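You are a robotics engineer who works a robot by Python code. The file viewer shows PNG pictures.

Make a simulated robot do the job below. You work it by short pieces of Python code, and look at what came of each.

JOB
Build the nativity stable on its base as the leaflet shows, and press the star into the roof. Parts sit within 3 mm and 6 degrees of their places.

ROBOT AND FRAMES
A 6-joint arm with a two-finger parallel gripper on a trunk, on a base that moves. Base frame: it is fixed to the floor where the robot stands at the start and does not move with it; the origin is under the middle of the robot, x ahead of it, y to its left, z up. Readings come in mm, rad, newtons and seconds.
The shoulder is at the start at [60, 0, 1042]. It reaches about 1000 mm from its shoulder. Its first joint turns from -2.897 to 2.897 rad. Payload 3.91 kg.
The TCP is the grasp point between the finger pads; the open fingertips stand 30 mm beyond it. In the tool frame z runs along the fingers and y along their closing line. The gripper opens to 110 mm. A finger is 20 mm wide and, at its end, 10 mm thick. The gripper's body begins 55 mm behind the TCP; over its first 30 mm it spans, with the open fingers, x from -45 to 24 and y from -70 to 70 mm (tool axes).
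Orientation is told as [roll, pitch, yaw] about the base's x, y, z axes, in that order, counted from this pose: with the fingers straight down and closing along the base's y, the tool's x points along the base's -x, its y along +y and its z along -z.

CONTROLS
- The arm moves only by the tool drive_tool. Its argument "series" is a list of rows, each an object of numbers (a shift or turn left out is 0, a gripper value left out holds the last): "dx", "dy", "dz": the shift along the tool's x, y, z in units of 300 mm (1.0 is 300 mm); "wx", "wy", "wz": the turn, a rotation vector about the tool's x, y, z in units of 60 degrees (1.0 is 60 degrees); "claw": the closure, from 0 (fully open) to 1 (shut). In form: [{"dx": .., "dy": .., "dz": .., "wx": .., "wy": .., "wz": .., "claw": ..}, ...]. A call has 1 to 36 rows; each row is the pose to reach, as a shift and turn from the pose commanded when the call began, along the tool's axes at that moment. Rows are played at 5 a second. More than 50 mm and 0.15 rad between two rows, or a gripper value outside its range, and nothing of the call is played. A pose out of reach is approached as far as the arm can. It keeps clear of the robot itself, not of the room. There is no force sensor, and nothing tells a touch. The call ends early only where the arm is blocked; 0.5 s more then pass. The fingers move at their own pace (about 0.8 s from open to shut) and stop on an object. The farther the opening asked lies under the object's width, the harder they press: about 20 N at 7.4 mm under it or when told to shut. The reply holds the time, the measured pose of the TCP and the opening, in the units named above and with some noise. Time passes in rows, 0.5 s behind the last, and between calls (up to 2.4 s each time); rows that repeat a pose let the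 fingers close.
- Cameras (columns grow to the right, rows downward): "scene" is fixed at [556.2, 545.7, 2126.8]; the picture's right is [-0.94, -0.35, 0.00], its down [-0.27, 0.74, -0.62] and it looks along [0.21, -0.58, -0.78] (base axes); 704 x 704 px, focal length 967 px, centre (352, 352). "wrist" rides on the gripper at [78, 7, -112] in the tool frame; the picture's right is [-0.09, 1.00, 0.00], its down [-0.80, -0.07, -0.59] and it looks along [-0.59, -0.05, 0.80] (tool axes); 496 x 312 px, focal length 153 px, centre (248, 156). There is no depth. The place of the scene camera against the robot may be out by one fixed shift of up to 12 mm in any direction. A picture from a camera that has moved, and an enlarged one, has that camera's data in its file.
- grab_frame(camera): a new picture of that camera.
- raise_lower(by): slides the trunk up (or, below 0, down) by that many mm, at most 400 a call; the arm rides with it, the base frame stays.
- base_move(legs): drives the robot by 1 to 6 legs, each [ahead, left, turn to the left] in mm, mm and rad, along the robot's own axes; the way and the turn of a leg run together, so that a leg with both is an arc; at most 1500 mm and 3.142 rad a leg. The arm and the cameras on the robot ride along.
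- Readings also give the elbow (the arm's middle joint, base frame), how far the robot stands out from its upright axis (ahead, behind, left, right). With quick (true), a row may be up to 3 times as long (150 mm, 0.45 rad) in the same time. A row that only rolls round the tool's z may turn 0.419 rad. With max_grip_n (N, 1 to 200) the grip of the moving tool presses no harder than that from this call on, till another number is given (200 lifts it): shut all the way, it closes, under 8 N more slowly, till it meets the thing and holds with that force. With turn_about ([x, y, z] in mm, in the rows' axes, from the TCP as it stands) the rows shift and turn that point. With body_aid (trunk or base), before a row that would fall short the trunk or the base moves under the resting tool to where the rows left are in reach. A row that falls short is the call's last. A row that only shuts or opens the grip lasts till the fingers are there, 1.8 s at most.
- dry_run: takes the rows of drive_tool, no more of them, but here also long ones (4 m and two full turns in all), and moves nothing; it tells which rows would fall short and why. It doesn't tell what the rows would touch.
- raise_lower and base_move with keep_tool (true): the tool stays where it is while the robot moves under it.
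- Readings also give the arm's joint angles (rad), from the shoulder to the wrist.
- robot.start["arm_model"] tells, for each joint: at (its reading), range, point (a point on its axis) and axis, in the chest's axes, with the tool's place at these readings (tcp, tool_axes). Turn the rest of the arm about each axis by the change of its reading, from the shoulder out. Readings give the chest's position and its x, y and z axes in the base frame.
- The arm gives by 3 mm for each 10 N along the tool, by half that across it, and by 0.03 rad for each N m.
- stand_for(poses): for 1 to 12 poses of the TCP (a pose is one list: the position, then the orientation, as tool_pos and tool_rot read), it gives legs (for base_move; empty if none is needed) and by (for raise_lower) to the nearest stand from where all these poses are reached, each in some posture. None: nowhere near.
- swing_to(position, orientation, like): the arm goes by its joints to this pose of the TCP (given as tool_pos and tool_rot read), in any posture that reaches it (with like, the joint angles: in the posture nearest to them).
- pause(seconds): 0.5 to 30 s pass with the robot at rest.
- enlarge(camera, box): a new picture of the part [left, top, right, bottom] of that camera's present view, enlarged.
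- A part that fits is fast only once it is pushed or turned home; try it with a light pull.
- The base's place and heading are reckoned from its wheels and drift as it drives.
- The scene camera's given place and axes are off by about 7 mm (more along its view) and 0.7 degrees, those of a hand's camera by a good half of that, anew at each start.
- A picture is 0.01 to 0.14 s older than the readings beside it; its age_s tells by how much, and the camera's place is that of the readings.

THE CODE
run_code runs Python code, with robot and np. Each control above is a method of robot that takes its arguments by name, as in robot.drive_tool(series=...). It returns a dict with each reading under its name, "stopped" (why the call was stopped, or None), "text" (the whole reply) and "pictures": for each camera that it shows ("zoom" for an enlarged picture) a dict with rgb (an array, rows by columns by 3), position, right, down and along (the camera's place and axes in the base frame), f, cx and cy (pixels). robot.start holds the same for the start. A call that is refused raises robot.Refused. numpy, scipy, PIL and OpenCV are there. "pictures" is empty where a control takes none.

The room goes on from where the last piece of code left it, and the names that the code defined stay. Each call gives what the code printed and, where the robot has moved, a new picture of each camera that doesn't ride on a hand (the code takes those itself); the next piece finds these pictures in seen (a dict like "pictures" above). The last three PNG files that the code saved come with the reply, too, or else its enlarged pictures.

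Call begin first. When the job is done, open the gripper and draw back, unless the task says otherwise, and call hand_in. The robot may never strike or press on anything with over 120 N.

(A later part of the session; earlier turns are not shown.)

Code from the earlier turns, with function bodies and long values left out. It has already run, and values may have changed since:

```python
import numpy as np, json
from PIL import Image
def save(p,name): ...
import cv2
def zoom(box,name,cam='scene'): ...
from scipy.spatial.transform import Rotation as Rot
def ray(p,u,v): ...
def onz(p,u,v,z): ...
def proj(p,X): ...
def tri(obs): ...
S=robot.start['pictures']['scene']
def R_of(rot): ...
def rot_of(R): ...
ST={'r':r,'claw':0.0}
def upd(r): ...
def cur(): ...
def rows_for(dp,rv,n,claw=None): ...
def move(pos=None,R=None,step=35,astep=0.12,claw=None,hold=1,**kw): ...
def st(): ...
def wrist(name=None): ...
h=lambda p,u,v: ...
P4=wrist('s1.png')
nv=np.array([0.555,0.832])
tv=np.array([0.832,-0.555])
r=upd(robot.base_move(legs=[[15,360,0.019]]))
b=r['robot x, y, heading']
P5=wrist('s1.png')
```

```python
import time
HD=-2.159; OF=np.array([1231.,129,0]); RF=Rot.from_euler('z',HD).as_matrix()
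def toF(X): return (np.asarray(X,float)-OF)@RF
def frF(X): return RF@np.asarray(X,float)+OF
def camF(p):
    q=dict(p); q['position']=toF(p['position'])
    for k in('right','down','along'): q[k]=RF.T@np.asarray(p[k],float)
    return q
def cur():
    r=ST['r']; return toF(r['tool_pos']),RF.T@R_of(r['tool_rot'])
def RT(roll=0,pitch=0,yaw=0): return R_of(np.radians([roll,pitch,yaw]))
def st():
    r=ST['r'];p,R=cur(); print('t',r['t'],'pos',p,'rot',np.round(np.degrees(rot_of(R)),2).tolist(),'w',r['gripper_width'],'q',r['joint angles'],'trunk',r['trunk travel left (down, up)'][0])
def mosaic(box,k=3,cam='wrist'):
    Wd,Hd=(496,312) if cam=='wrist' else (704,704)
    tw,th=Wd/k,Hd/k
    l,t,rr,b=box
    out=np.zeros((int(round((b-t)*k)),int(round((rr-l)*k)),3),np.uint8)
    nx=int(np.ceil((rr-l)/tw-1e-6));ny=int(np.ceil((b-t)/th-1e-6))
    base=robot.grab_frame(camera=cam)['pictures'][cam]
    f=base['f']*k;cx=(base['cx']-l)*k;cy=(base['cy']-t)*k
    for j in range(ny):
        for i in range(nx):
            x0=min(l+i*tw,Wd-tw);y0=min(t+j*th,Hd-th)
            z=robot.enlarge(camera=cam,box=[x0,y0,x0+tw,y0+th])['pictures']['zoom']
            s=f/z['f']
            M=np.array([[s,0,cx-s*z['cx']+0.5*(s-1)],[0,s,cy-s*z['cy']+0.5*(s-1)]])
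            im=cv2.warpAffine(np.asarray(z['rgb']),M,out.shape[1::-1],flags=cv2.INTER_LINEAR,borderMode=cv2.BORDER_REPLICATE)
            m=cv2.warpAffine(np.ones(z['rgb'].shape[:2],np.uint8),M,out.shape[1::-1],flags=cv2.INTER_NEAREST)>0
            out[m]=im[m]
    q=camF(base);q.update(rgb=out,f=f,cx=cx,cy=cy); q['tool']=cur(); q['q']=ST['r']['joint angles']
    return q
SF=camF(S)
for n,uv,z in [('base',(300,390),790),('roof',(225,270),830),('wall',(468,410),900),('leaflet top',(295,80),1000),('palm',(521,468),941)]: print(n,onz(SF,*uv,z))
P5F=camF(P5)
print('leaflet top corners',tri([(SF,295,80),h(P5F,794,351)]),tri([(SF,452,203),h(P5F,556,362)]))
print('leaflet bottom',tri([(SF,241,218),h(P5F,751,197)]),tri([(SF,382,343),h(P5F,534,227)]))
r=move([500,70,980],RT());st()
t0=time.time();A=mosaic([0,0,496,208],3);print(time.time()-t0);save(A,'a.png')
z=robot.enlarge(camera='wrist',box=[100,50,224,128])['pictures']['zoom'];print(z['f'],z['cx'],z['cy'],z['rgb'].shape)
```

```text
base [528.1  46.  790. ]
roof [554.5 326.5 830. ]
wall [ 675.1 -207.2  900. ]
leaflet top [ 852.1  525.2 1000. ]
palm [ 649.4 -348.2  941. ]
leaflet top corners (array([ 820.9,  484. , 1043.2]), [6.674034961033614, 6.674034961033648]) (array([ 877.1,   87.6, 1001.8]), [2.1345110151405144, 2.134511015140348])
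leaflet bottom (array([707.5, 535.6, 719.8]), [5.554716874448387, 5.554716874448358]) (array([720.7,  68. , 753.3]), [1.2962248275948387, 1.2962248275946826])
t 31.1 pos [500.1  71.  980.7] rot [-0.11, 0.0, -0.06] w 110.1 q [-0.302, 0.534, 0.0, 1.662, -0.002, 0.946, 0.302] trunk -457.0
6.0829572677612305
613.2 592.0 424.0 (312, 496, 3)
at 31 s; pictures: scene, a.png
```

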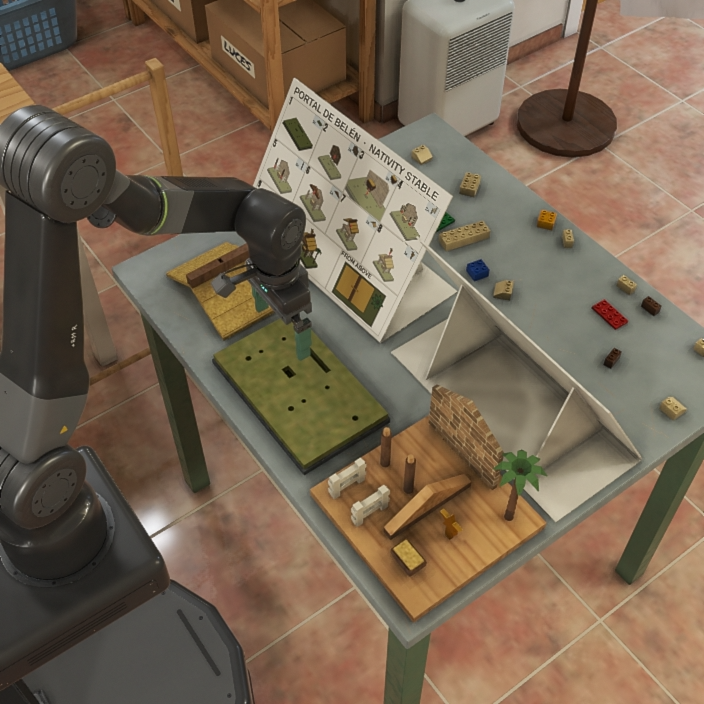

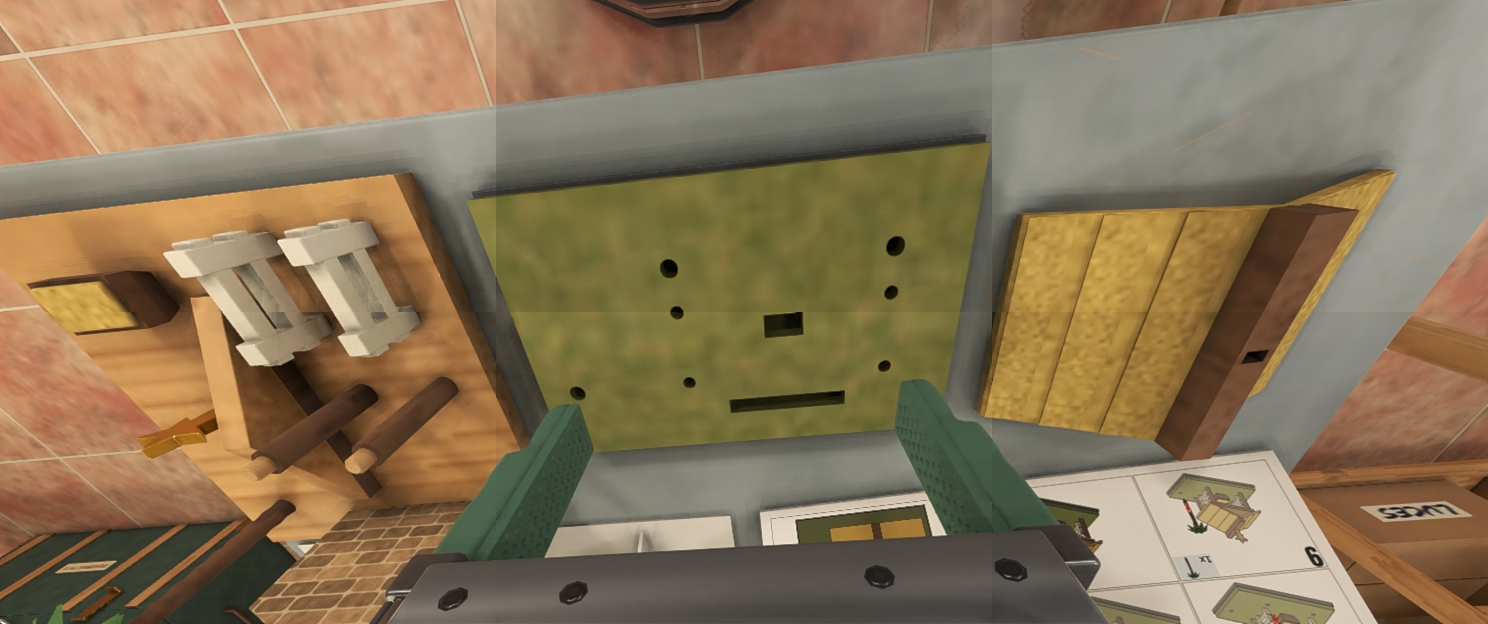

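```python
np.set_printoptions(precision=2,suppress=True,linewidth=170)
for n,uv in dict(pR=(669,268),pL=(895,245),fR1=(677,312),fR2=(689,382),fL1=(891,292),fL2=(884,366),palm=(577,393)).items(): print(n,onz(A,*uv,785))
def boxof(pts,m=10):
    p=camF(robot.grab_frame(camera='wrist')['pictures']['wrist']); uv=proj(p,np.array(pts))
    l,t=np.floor(uv.min(0)-m);rr,b=np.ceil(uv.max(0)+m)
    return [max(0,l),max(0,t),min(496,rr),min(312,b)]
H0={n:onz(A,*uv,785) for n,uv in dict(pR=(669,268),pL=(895,245),fR1=(677,312),fR2=(689,382),fL1=(891,292),fL2=(884,366),palm=(577,393)).items()}
V=[A]
poses=[([530,70,900],RT()),([540,70,930],RT(0,0,50)),([550,60,930],RT(0,0,90)),([540,80,930],RT(0,0,-50)),([550,80,930],RT(0,0,-90)),([560,70,950],RT(0,20,0)),([470,70,900],RT(0,-25,0)),([530,20,930],RT(20,0,0)),([530,120,930],RT(-20,0,0))]
for pos,R in poses:
    r=move(pos,R,hold=3);st()
    V.append(mosaic(boxof(list(H0.values()),12),3))
def sheet(ims,cols=3,w=500,hh=330):
    rows=(len(ims)+cols-1)//cols;o=np.zeros((rows*hh,cols*w,3),np.uint8)
    for i,im in enumerate(ims):
        s=min(w/im.shape[1],hh/im.shape[0]);x=cv2.resize(im,None,fx=s,fy=s,interpolation=cv2.INTER_AREA if s<1 else cv2.INTER_CUBIC)
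        o[i//cols*hh:i//cols*hh+x.shape[0],i%cols*w:i%cols*w+x.shape[1]]=x[:hh,:w]
    return o
Image.fromarray(sheet([v['rgb'] for v in V[1:]])).save('a.png')
```

```text
pR [489.87  24.51 785.  ]
pL [489.2 164.5 785. ]
fR1 [517.5   24.66 785.  ]
fR2 [568.5   24.42 785.  ]
fL1 [517.19 164.84 785.  ]
fL2 [568.59 164.97 785.  ]
palm [569.9  -59.76 785.  ]
t 33.0 pos [529.61  67.39 900.5 ] rot [-0.11, 0.0, -0.06] w 110.1 q [-0.276, 0.724, 0.0, 1.635, -0.003, 0.78, 0.276] trunk -457.0
t 35.3 pos [540.26  70.17 928.1 ] rot [0.0, 0.23, 49.96] w 110.1 q [-0.278, 0.691, 0.0, 1.583, -0.002, 0.869, -0.599] trunk -457.0
t 37.2 pos [549.83  61.77 932.5 ] rot [-0.17, -0.4, 90.01] w 110.1 q [-0.248, 0.696, 0.0, 1.557, 0.009, 0.881, -1.332] trunk -457.0
t 42.1 pos [541.07  80.68 928.9 ] rot [-0.06, 0.11, -49.56] w 110.1 q [-0.293, 0.693, 0.0, 1.578, 0.002, 0.873, 1.155] trunk -457.0
t 44.0 pos [549.55  78.05 929.9 ] rot [0.29, -0.29, -90.42] w 110.1 q [-0.29, 0.702, 0.0, 1.555, -0.009, 0.88, 1.869] trunk -457.0
t 47.5 pos [559.35  71.47 950.  ] rot [0.06, 20.34, 0.34] w 110.1 q [-0.232, 0.827, 0.0, 1.264, 0.08, 1.4, 0.195] trunk -457.0
t 49.4 pos [480.91  70.85 906.2 ] rot [-0.11, -19.77, -0.29] w 110.1 q [-0.332, 0.597, 0.0, 2.089, -0.709, 0.169, 1.014] trunk -457.0
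t 51.5 pos [530.87  19.19 930.6 ] rot [20.4, -0.34, 0.23] w 110.1 q [-0.007, 0.682, 0.0, 1.557, 0.443, 0.944, -0.269] trunk -457.0
t 53.3 pos [529.6  121.11 928.7 ] rot [-20.28, 0.34, -0.17] w 110.1 q [-0.503, 0.754, 0.0, 1.58, -0.36, 1.018, 0.724] trunk -457.0
at 53 s; pictures: scene, a.png
```

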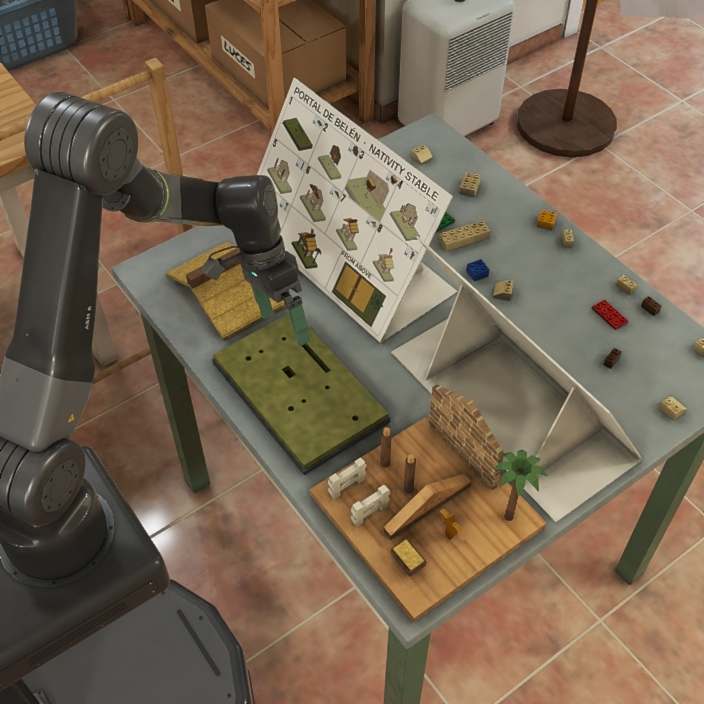

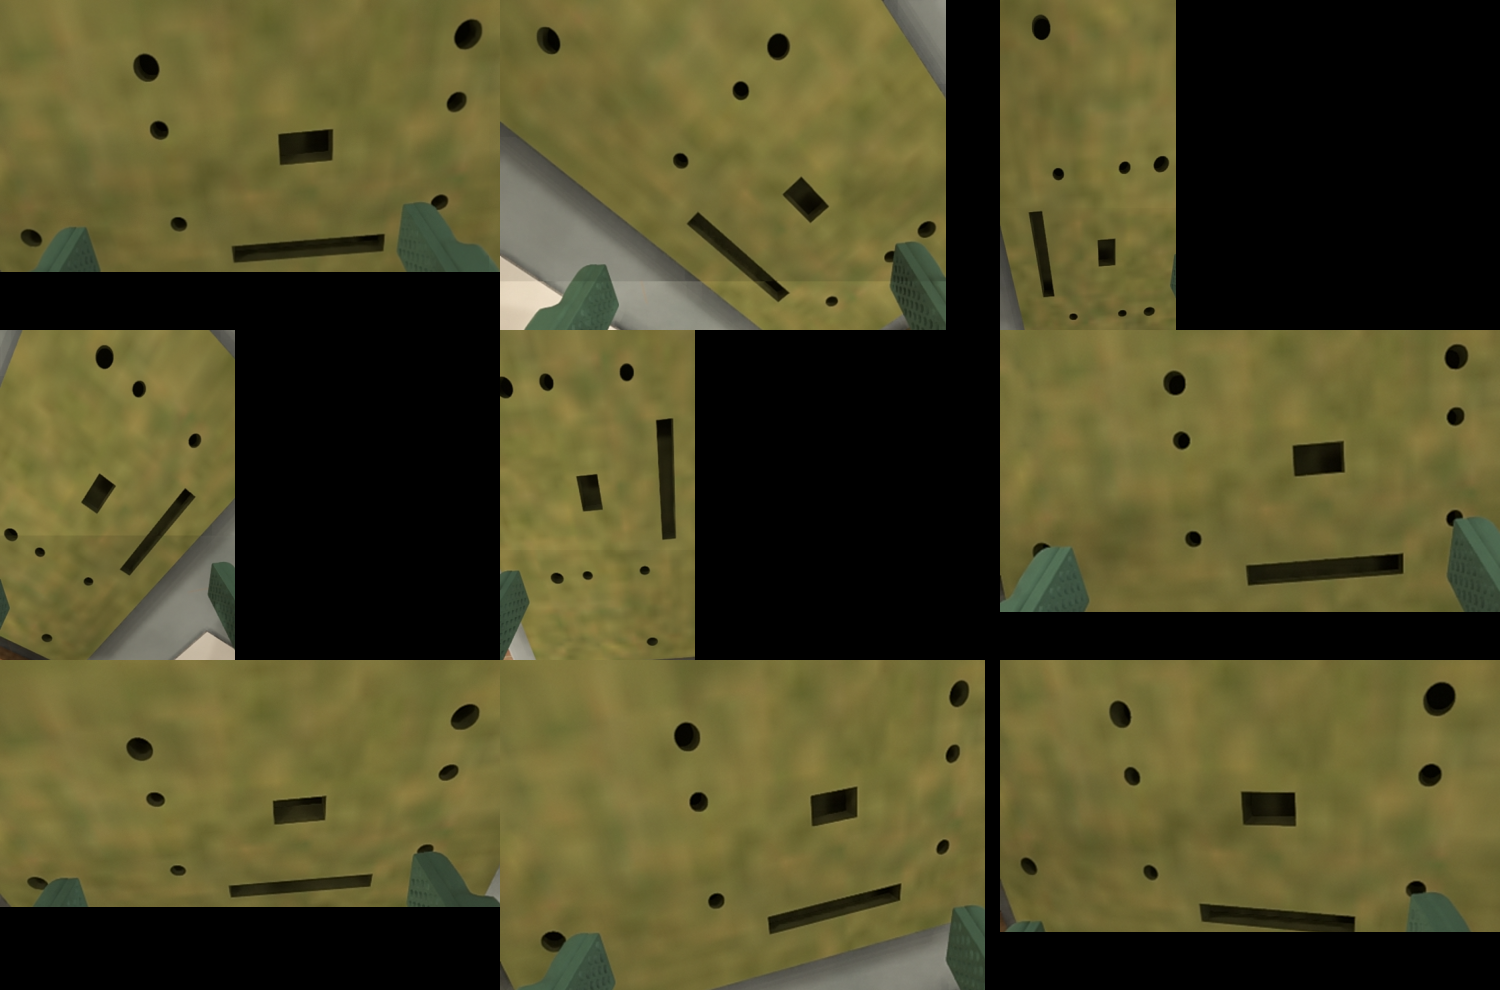

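```python
from scipy.optimize import least_squares
from scipy import ndimage as ndi
def warp(p,O,U,Vv,nu,nv_):
    a,b=np.meshgrid(np.arange(nu)+.5,np.arange(nv_)+.5)
    X=np.array(O,float)+a[...,None]*np.array(U,float)+b[...,None]*np.array(Vv,float)
    uv=proj(p,X)-0.5
    return cv2.remap(np.asarray(p['rgb']),uv[...,0].astype(np.float32),uv[...,1].astype(np.float32),cv2.INTER_CUBIC)
def blob(p,c,half=(14,14),res=0.15):
    O=np.array([c[0]-half[0],c[1]-half[1],c[2]]);nu=int(2*half[0]/res);nv_=int(2*half[1]/res)
    im=warp(p,O,[res,0,0],[0,res,0],nu,nv_).astype(float)
    g=im[...,0]+im[...,1]; bg=np.median(g)
    m=ndi.gaussian_filter(g,1)<0.68*bg
    lab,n=ndi.label(m)
    if n==0: return None
    best=None
    for i in range(1,n+1):
        mm=ndi.binary_fill_holes(lab==i)
        if mm.sum()*res*res<15: continue
        if mm[0].any() or mm[-1].any() or mm[:,0].any() or mm[:,-1].any(): continue
        ring=ndi.binary_dilation(mm,iterations=8)&~mm
        if ((im[...,1]>im[...,0]*1.15)&ring).sum()>30: continue
        yy,xx=np.nonzero(mm); X=O+np.array([(xx.mean()+.5)*res,(yy.mean()+.5)*res,0])
        d=np.linalg.norm(X-c)
        if best is None or d<best[0]: best=(d,X,(xx.std()*res,yy.std()*res),mm.sum()*res*res)
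    return best
H0['manger']=onz(A,783,324,785);H0['slot']=onz(A,787,401,785)
names=list(H0)
obs=[]
for i,v in enumerate(V):
    s=''
    for j,n in enumerate(names):
        b=blob(v,H0[n],half={'manger':(18,22),'slot':(15,52)}.get(n,(12,12)))
        if b is None: s+=' %s -'%n; continue
        obs.append((i,j,proj(v,b[1]))); k=np.sqrt(12) if j>6 else 4
        s+=' %s(%.1f,%.1f|%.1f,%.1f)'%(n,*(b[1]-H0[n])[:2],b[2][0]*k,b[2][1]*k)
    print(i,s)
def corr(p,c):
    q=dict(p);Rc=np.stack([p['right'],p['down'],p['along']],1)
    u,_,vt=np.linalg.svd(Rc);Rc=u@vt
    q['position']=p['position']+Rc@c[:3];Rn=Rc@Rot.from_rotvec(c[3:6]*0.01).as_matrix()
    q['right'],q['down'],q['along']=Rn.T
    if len(c)>6: q['f']=p['f']*(1+c[6]*0.01)
    return q
def res_(x,nc):
    c=x[:nc];P=x[nc:].reshape(-1,3);cs=[corr(v,c) for v in V]
    return np.concatenate([(proj(cs[i],P[j])-uv) for i,j,uv in obs])
for nc in (6,7):
    x0=np.concatenate([np.zeros(nc),np.array([H0[n] for n in names]).ravel()])
    s=least_squares(res_,x0,args=(nc,),loss='soft_l1');e=s.fun.reshape(-1,2)
    print(s.x[:nc],e.std());print(s.x[nc:].reshape(-1,3))
    print([np.round(e[[k for k,o in enumerate(obs) if o[0]==i]].mean(0),1).tolist() for i in range(len(V))])
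```

```text
0  pR(0.5,-0.0|11.4,11.4) pL(0.8,0.5|11.4,11.5) fR1(0.4,-0.0|8.7,8.9) fR2(0.6,0.3|8.8,9.0) fL1(0.4,0.2|9.0,8.9) fL2(0.1,0.3|8.8,8.8) palm(0.5,0.5|11.2,11.4) manger(0.9,0.4|15.5,26.2) slot(0.7,-0.0|11.2,85.8)
1  pR(-0.9,-2.2|11.6,11.8) pL(-0.5,1.5|11.7,11.8) fR1(-0.2,-2.3|9.2,9.2) fR2(1.1,-2.0|9.0,9.3) fL1(-0.2,1.2|9.2,9.2) fL2 - palm(0.9,-4.0|11.5,11.8) manger(0.5,-0.2|15.9,27.0) slot(1.7,-0.7|11.5,87.9)
2  pR - pL - fR1 - fR2 - fL1 - fL2 - palm - manger - slot -
3  pR - pL - fR1 - fR2 - fL1 - fL2 - palm - manger - slot -
4  pR - pL - fR1 - fR2 - fL1 - fL2 - palm - manger(-7.2,-8.4|15.7,26.7) slot -
5  pR - pL - fR1 - fR2 - fL1 - fL2 - palm - manger - slot -
6  pR - pL - fR1 - fR2 - fL1 - fL2 - palm - manger(-8.6,-0.3|15.4,26.3) slot(-8.9,-0.8|11.2,85.6)
7  pR - pL - fR1 - fR2 - fL1 - fL2 - palm - manger - slot -
8  pR - pL - fR1(-2.2,6.6|9.0,9.0) fR2(-2.0,7.1|8.9,9.1) fL1 - fL2 - palm - manger(-2.0,7.5|15.5,26.5) slot(-2.0,7.0|11.3,86.1)
9  pR - pL - fR1 - fR2 - fL1(-0.8,-6.4|9.1,9.3) fL2 - palm - manger(-0.0,-7.9|15.9,27.0) slot(-0.9,-7.6|6.3,86.9)
[ 5.13 -3.82  2.44  0.2  -1.71  0.26] 0.7841583236368722
[[483.34  29.04 800.82]
 [484.82 160.68 798.35]
 [507.39  30.01 806.13]
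 [553.8   29.58 806.3 ]
 [509.72 159.2  801.6 ]
 [584.8  174.66 742.95]
 [556.99 -50.17 801.95]
 [521.83  94.02 804.72]
 [574.61  93.68 804.23]]
code13:52: RuntimeWarning: Mean of empty slice.
  print([np.round(e[[k for k,o in enumerate(obs) if o[0]==i]].mean(0),1).tolist() for i in range(len(V))])
numpy/_core/_methods.py:136: RuntimeWarning: invalid value encountered in divide
  ret = um.true_divide(
[[-0.1, -0.4], [0.0, -0.4], [nan, nan], [nan, nan], [-0.3, -0.2], [nan, nan], [0.5, 2.3], [nan, nan], [0.2, 1.4], [-0.6, -0.0]]
[ 4.95 -2.7   0.24  1.37 -1.72  0.45  4.33] 0.7980977808827302
[[ 483.73   30.79  804.97]
 [ 485.39  157.45  801.89]
 [ 508.22   30.83  805.77]
 [ 553.49   30.55  805.86]
 [ 510.86  157.22  800.72]
 [1095.05  445.91 -348.78]
 [ 555.44  -45.48  803.36]
 [ 522.5    93.22  804.34]
 [ 573.88   92.6   804.  ]]
[[-0.0, -0.3], [0.1, -0.3], [nan, nan], [nan, nan], [-0.4, -0.2], [nan, nan], [0.5, 3.1], [nan, nan], [0.2, 1.0], [-0.8, -0.3]]
at 53 s; pictures: none, as the robot has not moved
```

```python
H1={n:onz(A,*proj(A,H0[n]),801) for n in names}
c=np.zeros(6)
for it in range(3):
    obs=[];out=[]
    for i,v0 in enumerate(V):
        v=corr(v0,c);s=''
        for j,n in enumerate(names):
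            b=blob(v,H1[n],half={'manger':(20,24),'slot':(17,52)}.get(n,(14,14)))
            k=np.sqrt(12) if j>6 else 4
            if b is None or (j==8 and b[2][0]*k<9): s+=' %s -'%n; continue
            obs.append((i,j,proj(v,b[1])))
            s+=' %s(%.1f,%.1f|%.1f,%.1f)'%(n,*(b[1]-H1[n])[:2],b[2][0]*k,b[2][1]*k)
        out.append(s)
    x0=np.concatenate([c,np.array([H1[n] for n in names]).ravel()])
    s=least_squares(res_,x0,args=(6,),loss='soft_l1');e=s.fun.reshape(-1,2)
    c=s.x[:6];H1=dict(zip(names,s.x[6:].reshape(-1,3)))
print('\n'.join(out));print(c,e.std());print(H1)
print([np.round(e[[k for k,o in enumerate(obs) if o[0]==i]].mean(0),1).tolist() for i in range(len(V))])
s7=least_squares(res_,np.concatenate([c,[0],s.x[6:]]),args=(7,),loss='soft_l1');print(s7.x[:7],s7.fun.std())
for v in V:
    p,R=v['tool'];vv=corr(v,c);print(R.T@(v['position']-p),R.T@(vv['position']-p),R.T@v['along']*100,R.T@v['right']*100)
```

```text
pR(1.2,0.6|10.9,10.9) pL(1.0,0.2|10.9,10.9) fR1(1.0,0.6|8.4,8.5) fR2(0.8,0.6|8.4,8.6) fL1(0.8,0.0|8.6,8.5) fL2(0.9,0.2|8.4,8.4) palm(0.4,1.0|10.7,10.9) manger(0.9,0.3|14.8,25.0) slot(0.6,0.4|10.7,82.0)
 pR(0.4,-0.5|10.9,11.1) pL(0.4,-0.1|11.0,11.1) fR1(0.4,-0.6|8.6,8.6) fR2(0.5,-0.6|8.5,8.7) fL1(0.4,-0.3|8.6,8.6) fL2 - palm(0.1,-0.7|10.8,11.1) manger(0.4,-0.3|14.9,25.4) slot(0.5,-0.3|10.8,82.5)
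 pR(-0.8,-0.4|10.9,11.0) pL(-1.0,-0.4|11.0,10.8) fR1(-0.8,-0.4|8.6,8.6) fR2(-0.9,-0.4|8.5,8.6) fL1 - fL2(-0.9,-0.2|8.5,8.3) palm(-1.1,-0.4|11.0,11.1) manger(-1.0,-0.4|14.8,25.2) slot(-1.0,-0.6|10.7,82.0)
 pR(0.7,0.1|11.0,10.9) pL(0.5,0.4|10.9,10.9) fR1(0.6,0.1|8.7,8.6) fR2(0.6,0.1|8.6,8.6) fL1(0.5,0.3|8.6,8.4) fL2(0.6,0.7|8.5,8.3) palm(0.4,0.1|11.0,11.0) manger(0.6,0.2|14.9,25.3) slot(0.6,0.3|10.9,82.3)
 pR(0.9,-1.0|10.9,10.8) pL(0.6,-0.7|10.9,11.0) fR1(0.8,-0.9|8.5,8.6) fR2(0.8,-0.7|8.5,8.6) fL1(0.6,-0.8|8.6,8.6) fL2(0.7,-0.7|8.6,8.5) palm(0.6,-0.5|10.8,11.1) manger(0.7,-0.8|14.8,25.3) slot(0.7,-0.8|10.8,82.4)
 pR(-0.2,-0.2|11.0,11.0) pL - fR1(-0.1,-0.1|8.6,8.5) fR2(-0.1,0.0|8.7,8.5) fL1(-0.3,0.3|8.7,8.7) fL2(-0.1,0.2|8.6,8.5) palm(-0.3,0.5|10.9,11.0) manger(-0.1,0.1|15.0,25.3) slot(-0.0,0.3|10.9,82.4)
 pR(-0.6,-0.3|10.9,11.0) pL(-0.8,-0.4|10.9,11.0) fR1(-0.7,-0.2|8.5,8.6) fR2(-0.7,-0.1|8.4,8.6) fL1(-0.9,-0.5|8.5,8.6) fL2 - palm - manger(-0.8,-0.2|14.8,25.2) slot(-0.9,-0.1|10.8,82.0)
 pR(-0.1,0.4|11.0,11.1) pL(0.3,1.4|11.1,11.1) fR1(-0.1,0.4|8.4,8.6) fR2(-0.2,0.5|8.4,8.5) fL1(0.3,1.3|8.6,8.7) fL2 - palm - manger(0.1,0.7|14.8,25.4) slot(0.2,0.8|10.8,82.4)
 pR(-0.6,0.1|10.9,11.0) pL(-1.0,-0.5|11.0,10.9) fR1(-0.8,0.1|8.5,8.6) fR2(-1.3,0.1|8.4,8.6) fL1(-1.3,-0.7|8.5,8.5) fL2(-1.5,-0.6|8.4,8.3) palm - manger(-1.1,-0.3|14.7,25.1) slot(-1.8,-0.4|10.7,81.4)
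 pR(-0.1,0.4|11.0,11.0) pL(-0.1,0.5|10.9,11.0) fR1(-0.1,0.3|8.5,8.7) fR2(-0.1,0.2|8.5,8.6) fL1(-0.2,0.4|8.6,8.7) fL2 - palm(-0.3,0.2|10.8,11.2) manger(-0.1,0.4|14.9,25.4) slot -
[ 3.81 -1.19 -9.62 -0.15 -0.57  0.31] 1.1531260496257953
{'pR': array([479.92,  29.5 , 806.01]), 'pL': array([480.46, 164.04, 805.63]), 'fR1': array([506.45,  29.45, 806.05]), 'fR2': array([555.48,  29.28, 806.09]), 'fL1': array([507.03, 164.11, 805.71]), 'fL2': array([555.97, 163.99, 805.29]), 'palm': array([556.45, -51.27, 806.67]), 'manger': array([521.03,  96.67, 805.88]), 'slot': array([577.1 ,  96.44, 806.  ])}
[[-0.7, -1.3], [0.8, -0.9], [-0.7, 1.9], [1.0, -0.5], [-0.3, -2.2], [0.3, 0.3], [0.5, 1.3], [-1.5, 0.0], [0.4, 2.0], [-0.6, 0.3]]
[ 3.83 -1.2  -9.58 -0.16 -0.58  0.31 -0.06] 1.153645965283519
[  76.95    6.92 -111.21] [  83.27   11.31 -118.24] [-59.33  -5.25  80.32] [-8.9  99.6  -0.07]
[  78.28    5.67 -111.31] [  84.6    10.08 -118.33] [-59.33  -5.49  80.31] [-9.05 99.59  0.11]
[  77.97    6.36 -112.19] [  84.3    10.74 -119.21] [-59.33  -5.25  80.33] [-8.69 99.62  0.1 ]
[  79.27    4.36 -110.67] [  85.59    8.74 -117.69] [-59.23  -5.29  80.39] [-8.73 99.61  0.13]
[  76.49    5.48 -111.15] [  82.82    9.87 -118.17] [-59.25  -5.36  80.39] [-8.79 99.62  0.18]
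[  78.98    7.06 -112.06] [  85.31   11.46 -119.07] [-59.33  -5.46  80.32] [-8.81 99.62  0.26]
[  78.75    5.   -111.9 ] [  85.06    9.38 -118.94] [-59.16  -5.19  80.45] [-9.01 99.59 -0.2 ]
[  77.94    6.35 -111.86] [  84.24   10.7  -118.92] [-59.02  -4.86  80.58] [-8.7  99.62 -0.37]
[  78.26    5.71 -109.98] [  84.56   10.11 -117.02] [-59.05  -5.48  80.51] [-9.04 99.59  0.14]
[  78.      6.52 -111.51] [  84.31   10.91 -118.54] [-59.25  -5.31  80.38] [-9.04 99.58 -0.09]
at 53 s; pictures: none, as the robot has not moved
```

```python
Rct0=np.mean([v['tool'][1].T@np.stack([v['right'],v['down'],v['along']],1) for v in V],0);u,_,vt=np.linalg.svd(Rct0);Rct0=u@vt
tct0=np.mean([v['tool'][1].T@(v['position']-v['tool'][0]) for v in V],0)
def mix(v,a,b=None):
    b=a if b is None else b
    p,R=v['tool'];q=dict(v)
    q['position']=(1-a)*v['position']+a*(p+R@tct0)
    M=(1-b)*np.stack([v['right'],v['down'],v['along']],1)+b*R@Rct0
    u,_,vt=np.linalg.svd(M);q['right'],q['down'],q['along']=(u@vt).T
    return q
V0=list(V)
for a,b in [(0,0),(0.5,0.5),(1,1),(1,0),(0,1)]:
    V=[mix(v,a,b) for v in V0]
    s=least_squares(res_,x0,args=(6,));e=s.fun.reshape(-1,2)
    P=s.x[6:].reshape(-1,3)
    print(a,b,s.x[:6],e.std(),P[0],P[1]-P[0])
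V=V0
```

```text
0 0 [ 3.65 -1.31 -8.97 -0.14 -0.74  0.98] 1.133072826240123 [479.85  29.83 806.03] [  1.36 134.23  -0.03]
0.5 0.5 [ 2.38 -2.35 -6.68 -0.31  0.18 -0.62] 0.7608251121174777 [481.08  29.18 806.37] [ -1.05 133.    -0.64]
1 1 [ 1.07 -2.89 -5.89 -0.44  1.12 -2.28] 1.124104234619184 [481.98  28.27 806.78] [ -3.52 132.51  -1.25]
1 0 [ 2.47 -3.6  -5.91 -0.53  0.05 -0.12] 1.0883256100059717 [480.65  29.76 805.72] [ -0.37 132.79  -0.56]
0 1 [ 2.26 -0.76 -8.51 -0.07  0.31 -1.14] 0.9757906352539302 [481.27  28.41 807.07] [ -1.77 133.76  -0.72]
at 53 s; pictures: none, as the robot has not moved
```

```python
def plate_local(g):
    w,xf1,xf2,xa,ya,xm,xs=g
    return np.array([[0,-w,0],[0,w,0],[xf1,-w,0],[xf2,-w,0],[xf1,w,0],[xf2,w,0],[xa,ya,0],[xm,0,0],[xs,0,0]],float)
def plate_world(g,pp):
    return plate_local(g)@Rot.from_euler('z',pp[3]*0.01).as_matrix().T+pp[:3]
def BA(V,obs,c0,g0,pp0):
    Vm=[mix(v,.5) for v in V];n=len(V)
    I=np.array([o[0] for o in obs]);J=np.array([o[1] for o in obs]);UV=np.array([o[2] for o in obs])
    def f(x):
        c=x[:6];g=x[6:13];pp=x[13:17];d=x[17:].reshape(n,6);P=plate_world(g,pp);out=[]
        for i in range(n):
            cm=corr(corr(Vm[i],c),d[i]);k=I==i
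            out.append(((proj(cm,P[J[k]])-UV[k])/0.25).ravel())
        out.append((d/np.array([.5,.5,.5,.15,.15,.15])).ravel());out.append(c/np.array([5,5,5,.7,.7,.7]))
        return np.concatenate(out)
    s=least_squares(f,np.concatenate([c0,g0,pp0,np.zeros(6*n)]),loss='soft_l1',f_scale=2)
    cov=np.linalg.inv(s.jac.T@s.jac);sd=np.sqrt(np.diag(cov))
    print('c',s.x[:6],sd[:6]);print('g',s.x[6:13]);print('pp',s.x[13:17],sd[13:17]);print('px',s.fun[:2*len(obs)].std()*.25,'pose dev',s.x[17:].reshape(n,6).std(0))
    return s.x[:6],s.x[6:13],s.x[13:17]
C,G,PP=BA(V,obs,c,[67,26.5,75.5,76,-147,41,97],[480,96.5,806,0])
def cal(v): return corr(mix(v,.5),C)
def holes_in(v,cm,PW):
    ob=[]
    for j,n in enumerate(names):
        uv=proj(cm,PW[j])
        if not(0<uv[0]<v['rgb'].shape[1] and 0<uv[1]<v['rgb'].shape[0]): continue
        b=blob(cm,PW[j],half={'manger':(14,19),'slot':(12,48)}.get(n,(11,11)))
        if b is None: continue
        k=np.sqrt(12) if j>6 else 4; sz=np.array(b[2])*k
        ex={'manger':(14.8,25.1),'slot':(10.7,81.8),'pR':(10.9,10.9),'pL':(10.9,10.9),'palm':(10.9,10.9)}.get(n,(8.5,8.5))
        if np.abs(sz-ex).max()>(0.6 if j<8 else 1.2): continue
        ob.append((j,proj(cm,b[1])))
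    return ob
def pnp(v,verbose=False):
    cm=cal(v);PW=plate_world(G,PP);ob=holes_in(v,cm,PW)
    if not ob: return cm,ob
    J=[o[0] for o in ob];UV=np.array([o[1] for o in ob]);sg=0.25*v['f']/460
    s=least_squares(lambda d:np.concatenate([((proj(corr(cm,d),PW[J])-UV)/sg).ravel(),d/np.array([.5,.5,.5,.15,.15,.15])]),np.zeros(6),loss='soft_l1',f_scale=2)
    if verbose: print('pnp',[names[j] for j in J],s.x,'px',np.round(s.fun[:-6].std()*sg,2))
    return corr(cm,s.x),ob
def rel(d=(0,0,0),w=(0,0,0),step=10,hold=2,claw=None,**kw):
    p,R=cur();dp=R.T@np.array(d,float);rv=R.T@np.radians(np.array(w,float))
    n=max(1,int(np.ceil(max(np.linalg.norm(dp)/step,np.linalg.norm(rv)/0.1))));rows=rows_for(dp,rv,n,claw)
    r=upd(robot.drive_tool(series=rows+[rows[-1]]*hold,**kw))
    if r['stopped']: print('STOPPED',r['stopped'])
    return r
r=move([545,75,900],RT(),hold=3)
T=[]
for d in [(0,0,0),(1,0,0),(1,0,0),(0,1,0),(0,1,0),(0,0,-1),(0,0,-10),(-3,0,0),(0,-3,0)]:
    rel(d);v=mosaic([115,30,115+165.33*2,134],3);T.append(v);cm,ob=pnp(v)
    print(d,'tool',v['tool'][0],'cam',v['position'],'pnp',cm['position'],'aim',onz(cm,cm['cx'],cm['cy']-130,806),len(ob))
```

```text
c [ 1.56 -2.93 -3.93 -0.19  0.5  -0.54] [0.54 0.76 1.92 0.1  0.26 0.33]
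g [  65.83   25.91   73.79   74.81 -144.65   39.9    94.71]
pp [481.02  95.46 805.8    0.99] [0.53 0.4  0.89 0.4 ]
px 0.06432285869712727 pose dev [0.17 0.34 0.25 0.07 0.06 0.05]
(0, 0, 0) tool [545.87  74.74 901.2 ] cam [ 469.32   80.66 1013.1 ] pnp [ 463.42   82.48 1014.65] aim [541.45  75.78 806.  ] 8
(1, 0, 0) tool [546.81  74.05 901.9 ] cam [ 469.93   80.11 1011.4 ] pnp [ 465.08   82.24 1013.91] aim [542.87  75.56 806.  ] 8
(1, 0, 0) tool [548.36  74.25 899.  ] cam [ 470.7    80.03 1012.  ] pnp [ 465.43   81.75 1013.21] aim [542.95  75.09 806.  ] 8
(0, 1, 0) tool [547.92  74.91 899.7 ] cam [ 468.95   81.03 1012.  ] pnp [ 465.39   82.82 1013.51] aim [543.17  76.04 806.  ] 8
(0, 1, 0) tool [547.64  74.25 899.  ] cam [ 469.87   81.64 1011.4 ] pnp [ 465.43   83.47 1012.78] aim [543.03  77.01 806.  ] 8
(0, 0, -1) tool [546.86  75.41 898.8 ] cam [ 468.54   82.55 1010.5 ] pnp [ 464.82   83.76 1012.05] aim [542.26  77.17 806.  ] 8
(0, 0, -10) tool [546.39  76.3  888.  ] cam [469.29  82.69 999.3 ] pnp [ 464.68   84.44 1001.06] aim [537.89  77.9  806.  ] 7
(-3, 0, 0) tool [543.45  75.3  889.  ] cam [467.57  82.74 999.6 ] pnp [ 462.41   84.19 1001.81] aim [535.76  77.94 806.  ] 7
(0, -3, 0) tool [545.37  71.89 888.  ] cam [ 467.62   78.7  1000.4 ] pnp [ 462.64   80.44 1001.78] aim [535.89  74.17 806.  ] 7
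at 62 s; pictures: scene, 128_zoom.png, 131_zoom.png, 132_zoom.png
```

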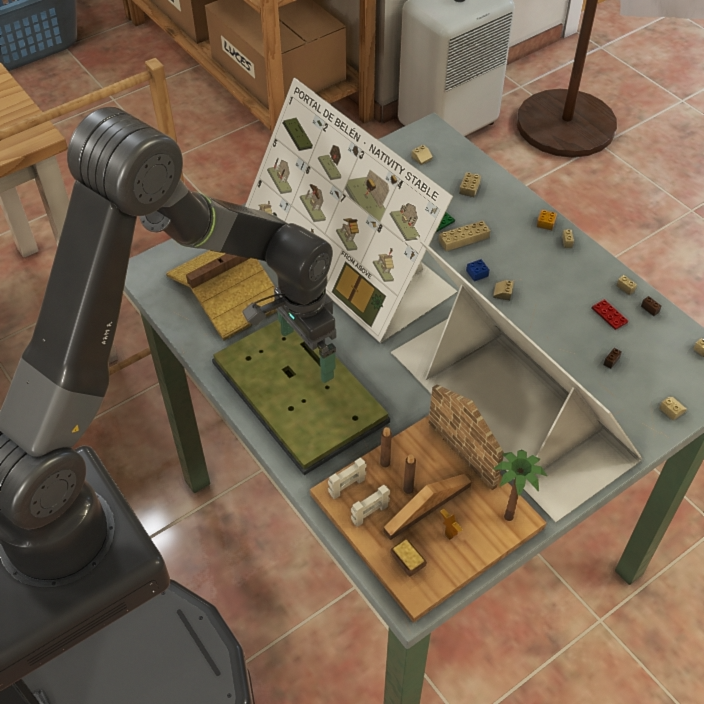

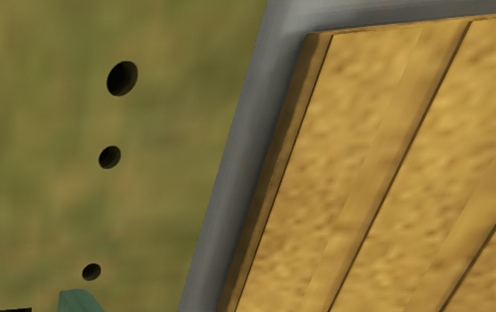

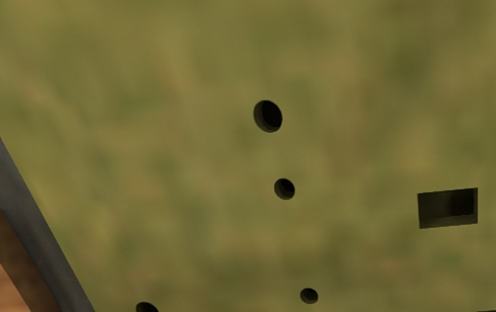

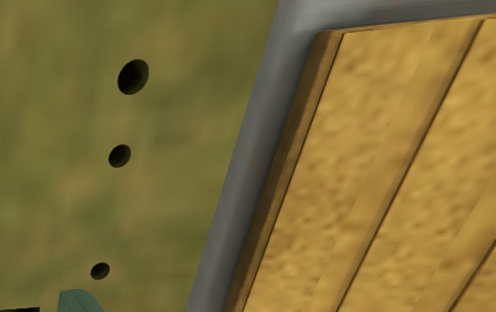

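```python
def tcp_of(cm):
    Rc=np.stack([cm['right'],cm['down'],cm['along']],1)
    R=Rc@(Rct0@Rot.from_rotvec(C[3:6]*0.01).as_matrix()).T
    return cm['position']-R@(tct0+Rct0@C[:3]),R
blank=lambda: Image.new('RGB',(8,8)).save('x.png')
for d in [(0,0,0),(0,0,0),(0,0,0),(0,0,0),(0,0,-2),(0,0,-2),(0,0,-2),(.5,0,0),(.5,0,0),(.5,0,0),(-.5,0,0),(-.5,0,0),(0,.5,0),(0,.5,0),(0,.5,0),(0,-.5,0),(0,-.5,0)]:
    rel(d);v=mosaic([190,20,190+165.33,124],3);T.append(v);cm,ob=pnp(v);p,R=tcp_of(cm)
    print(d,'tool',v['tool'][0],'pnp tcp',p,np.degrees(rot_of(R)),len(ob),v['q'],ST['r']['chest position'])
blank()
```

```text
(0, 0, 0) tool [545.37  71.89 888.  ] pnp tcp [544.76  72.31 888.65] [-0.06  0.24 -0.11] 6 [-0.276, 0.771, 0.0, 1.588, 0.0, 0.784, 0.274] [1234.1, 123.5, 1042.3]
(0, 0, 0) tool [545.37  71.89 888.  ] pnp tcp [544.76  72.31 888.66] [-0.06  0.23 -0.11] 6 [-0.276, 0.771, 0.0, 1.588, 0.0, 0.784, 0.274] [1234.1, 123.5, 1042.3]
(0, 0, 0) tool [545.37  71.89 888.  ] pnp tcp [544.75  72.31 888.66] [-0.06  0.23 -0.11] 6 [-0.276, 0.771, 0.0, 1.588, 0.0, 0.784, 0.274] [1234.1, 123.5, 1042.3]
(0, 0, 0) tool [545.28  71.83 888.  ] pnp tcp [544.75  72.3  888.65] [-0.06  0.23 -0.1 ] 6 [-0.276, 0.771, 0.0, 1.588, 0.0, 0.784, 0.274] [1234.1, 123.5, 1042.3]
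(0, 0, -2) tool [543.81  72.05 886.4 ] pnp tcp [544.13  72.52 886.96] [-0.12  0.22 -0.11] 5 [-0.276, 0.775, 0.0, 1.59, 0.0, 0.778, 0.274] [1234.1, 123.5, 1042.3]
(0, 0, -2) tool [544.06  72.58 883.9 ] pnp tcp [544.04  72.68 884.83] [-0.08  0.22 -0.1 ] 5 [-0.278, 0.778, 0.0, 1.59, 0.0, 0.775, 0.276] [1234.1, 123.5, 1042.3]
(0, 0, -2) tool [544.59  73.41 882.1 ] pnp tcp [544.26  73.1  883.17] [-0.09  0.21 -0.11] 5 [-0.278, 0.782, 0.0, 1.59, 0.0, 0.771, 0.276] [1234.1, 123.4, 1042.3]
(0.5, 0, 0) tool [545.01  71.53 881.9 ] pnp tcp [544.63  72.56 882.5 ] [-0.02  0.19 -0.09] 5 [-0.276, 0.784, 0.0, 1.59, 0.0, 0.77, 0.274] [1234.1, 123.4, 1042.3]
(0.5, 0, 0) tool [545.7   73.91 883.3 ] pnp tcp [545.57  73.07 882.88] [-0.11  0.2  -0.11] 5 [-0.278, 0.784, 0.0, 1.587, 0.0, 0.771, 0.274] [1234.1, 123.4, 1042.3]
(0.5, 0, 0) tool [545.62  73.86 883.3 ] pnp tcp [545.48  73.03 882.87] [-0.11  0.2  -0.11] 5 [-0.276, 0.784, 0.0, 1.587, 0.0, 0.771, 0.274] [1234.1, 123.4, 1042.3]
(-0.5, 0, 0) tool [545.62  73.86 883.3 ] pnp tcp [545.5   73.03 882.87] [-0.11  0.2  -0.11] 5 [-0.276, 0.784, 0.0, 1.587, 0.0, 0.771, 0.274] [1234.1, 123.4, 1042.3]
(-0.5, 0, 0) tool [545.62  73.86 883.3 ] pnp tcp [545.49  73.02 882.87] [-0.11  0.2  -0.11] 5 [-0.276, 0.784, 0.0, 1.587, 0.0, 0.771, 0.274] [1234.1, 123.4, 1042.3]
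(0, 0.5, 0) tool [545.06  73.97 883.6 ] pnp tcp [544.91  73.16 883.16] [-0.11  0.2  -0.11] 5 [-0.278, 0.784, 0.0, 1.588, 0.0, 0.771, 0.276] [1234.1, 123.4, 1042.3]
(0, 0.5, 0) tool [545.84  73.88 882.4 ] pnp tcp [545.06  74.09 883.37] [-0.08  0.24 -0.1 ] 5 [-0.279, 0.782, 0.0, 1.588, 0.0, 0.773, 0.278] [1234.1, 123.4, 1042.3]
(0, 0.5, 0) tool [544.17  73.86 882.6 ] pnp tcp [544.45  74.04 882.75] [-0.03  0.21 -0.09] 5 [-0.279, 0.784, 0.0, 1.59, 0.0, 0.771, 0.278] [1234.1, 123.4, 1042.3]
(0, -0.5, 0) tool [544.45  73.44 882.9 ] pnp tcp [544.72  73.58 883.03] [-0.03  0.21 -0.09] 5 [-0.278, 0.784, 0.0, 1.588, 0.0, 0.771, 0.276] [1234.1, 123.4, 1042.3]
(0, -0.5, 0) tool [544.78  71.86 882.3 ] pnp tcp [545.08  72.84 882.93] [-0.01  0.21 -0.09] 5 [-0.278, 0.784, 0.0, 1.588, 0.0, 0.771, 0.274] [1234.1, 123.5, 1042.3]
at 74 s; pictures: scene, x.png
```

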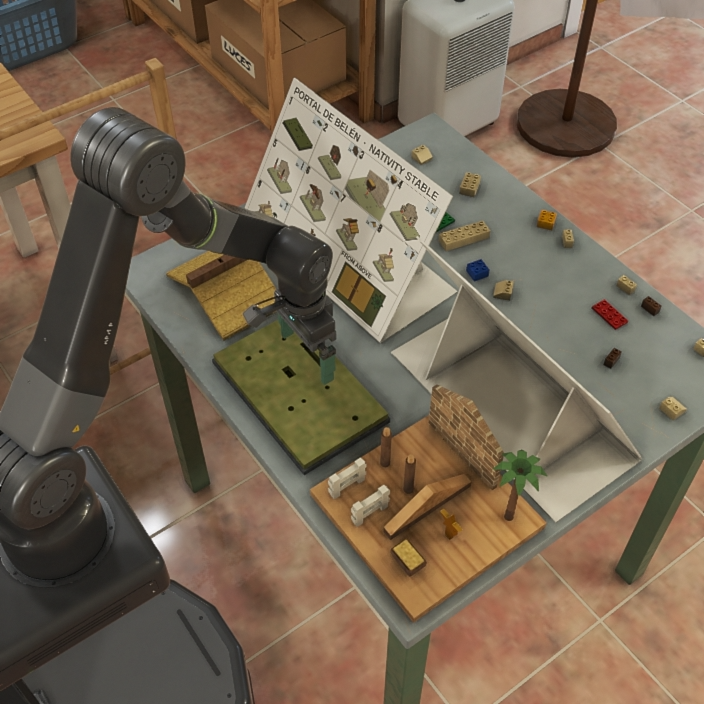

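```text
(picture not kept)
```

```python
r=move([500,0,1030],RT())
r=upd(robot.raise_lower(by=-140,keep_tool=True));print(r['stopped']);st()
TV=[]
def view(pos,R,box=[83,0,413,208],k=3,name=None,lst=None):
    move(pos,R,hold=3);st();v=mosaic(box,k)
    if lst is not None: lst.append(v)
    if name: save(v,name)
    return v
view([560,-230,1020],RT(0,10,0),name='a.png',lst=TV)
view([450,-230,1000],RT(0,0,0),name='b.png',lst=TV)
view([400,-230,900],RT(0,-25,0),name='c.png',lst=TV);
```

```text
None
t 77.8 pos [ 500.4   -0.9 1031.3] rot [0.11, -0.17, 0.23] w 110.1 q [-0.14, 0.304, 0.0, 1.382, 0.003, 1.452, 0.133] trunk -317.0
t 80.5 pos [ 560.43 -228.78 1016.7 ] rot [-0.0, 9.68, -0.17] w 110.1 q [0.298, 0.641, 0.0, 0.96, -0.049, 1.7, -0.302] trunk -317.0
t 82.0 pos [ 450.68 -228.42 1001.8 ] rot [0.11, 0.11, 0.29] w 110.1 q [0.394, 0.356, 0.0, 1.4, 0.0, 1.386, -0.403] trunk -317.0
t 84.3 pos [ 400.79 -230.92  901.  ] rot [-0.23, -24.92, 0.0] w 110.1 q [0.567, 0.265, 0.0, 1.834, 0.356, 0.698, -0.805] trunk -317.0
at 84 s; pictures: scene, a.png, b.png, c.png
```

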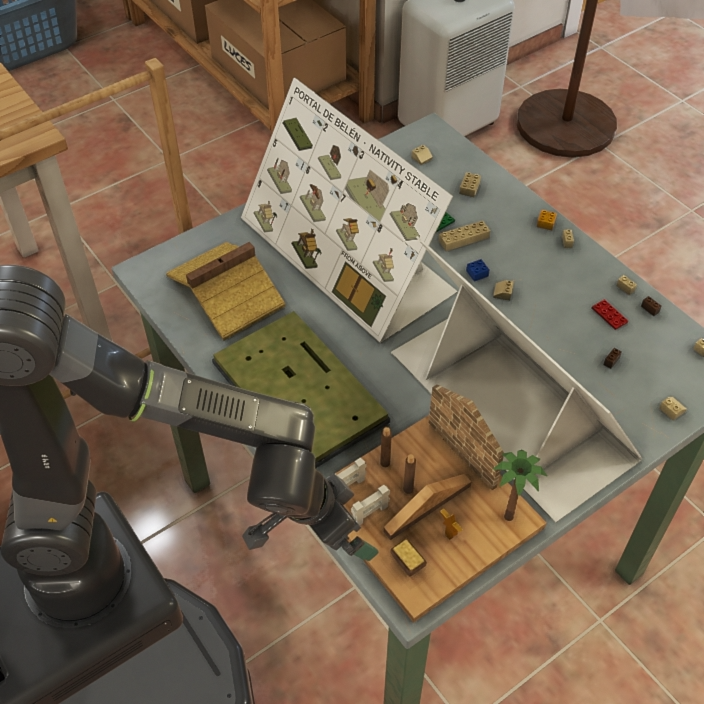

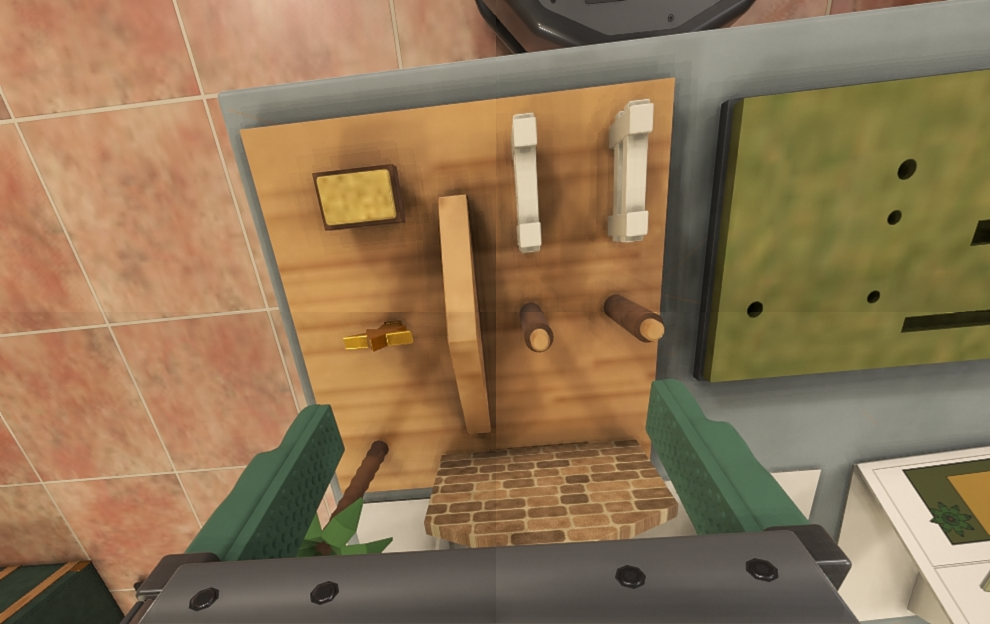

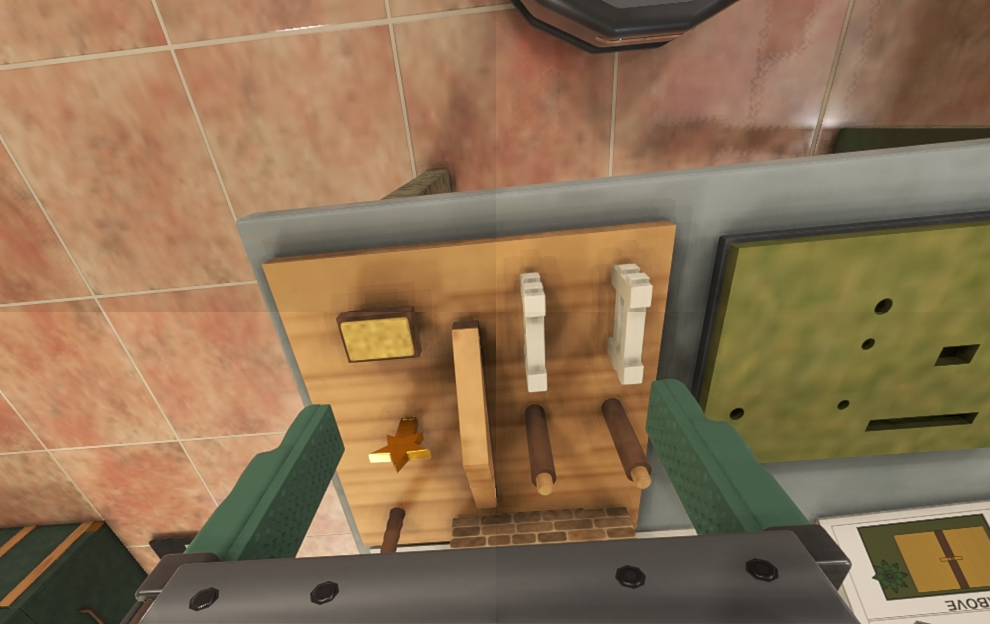

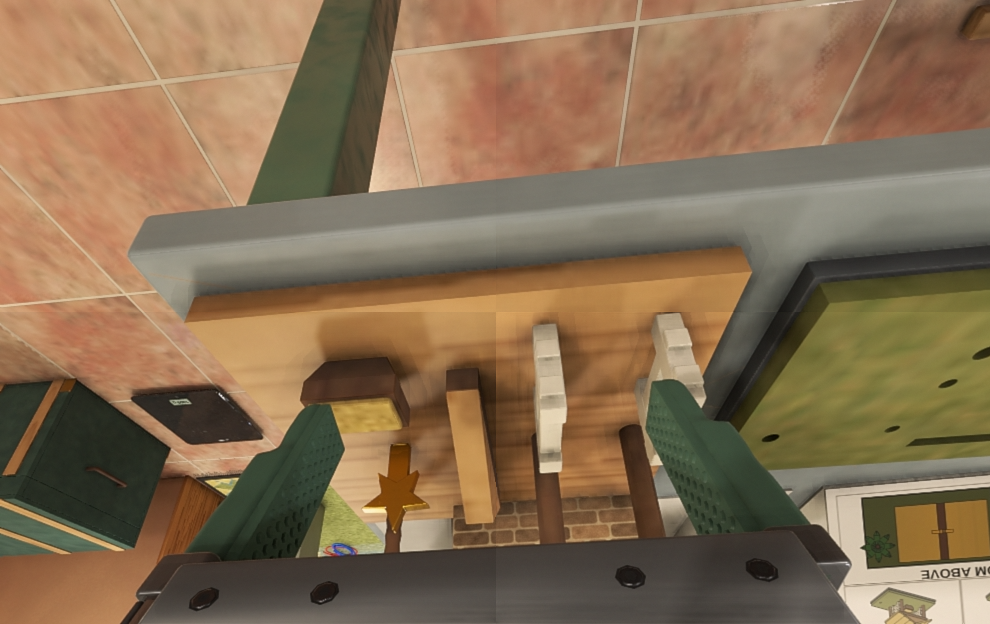

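```python
move([420,-230,1020],RT(0,-10,0))
view([560,-400,1020],RT(0,0,90),name='a.png',lst=TV)
move([540,-200,1040],RT(0,0,0))
view([560,-60,980],RT(0,0,-90),name='b.png',lst=TV)
move([560,-100,1040],RT(0,0,-60))
view([690,-230,1040],RT(0,20,0),name='c.png',lst=TV);
```

```text
t 89.8 pos [ 560.83 -396.8  1023.  ] rot [0.23, -0.06, 89.95] w 110.1 q [0.571, 0.798, 0.0, 0.661, -0.003, 1.684, -2.143] trunk -317.0
t 97.4 pos [562.06 -59.3  980.  ] rot [-0.23, 0.06, -89.74] w 110.1 q [-0.007, 0.487, 0.0, 1.285, 0.0, 1.372, 1.569] trunk -317.0
t 101.3 pos [ 648.95 -190.66 1038.9 ] rot [-2.35, 13.29, -18.62] w 110.1 q [0.206, 0.876, 0.0, 0.497, -0.017, 2.004, 0.106] trunk -317.0
at 101 s; pictures: scene, a.png, b.png, c.png
```

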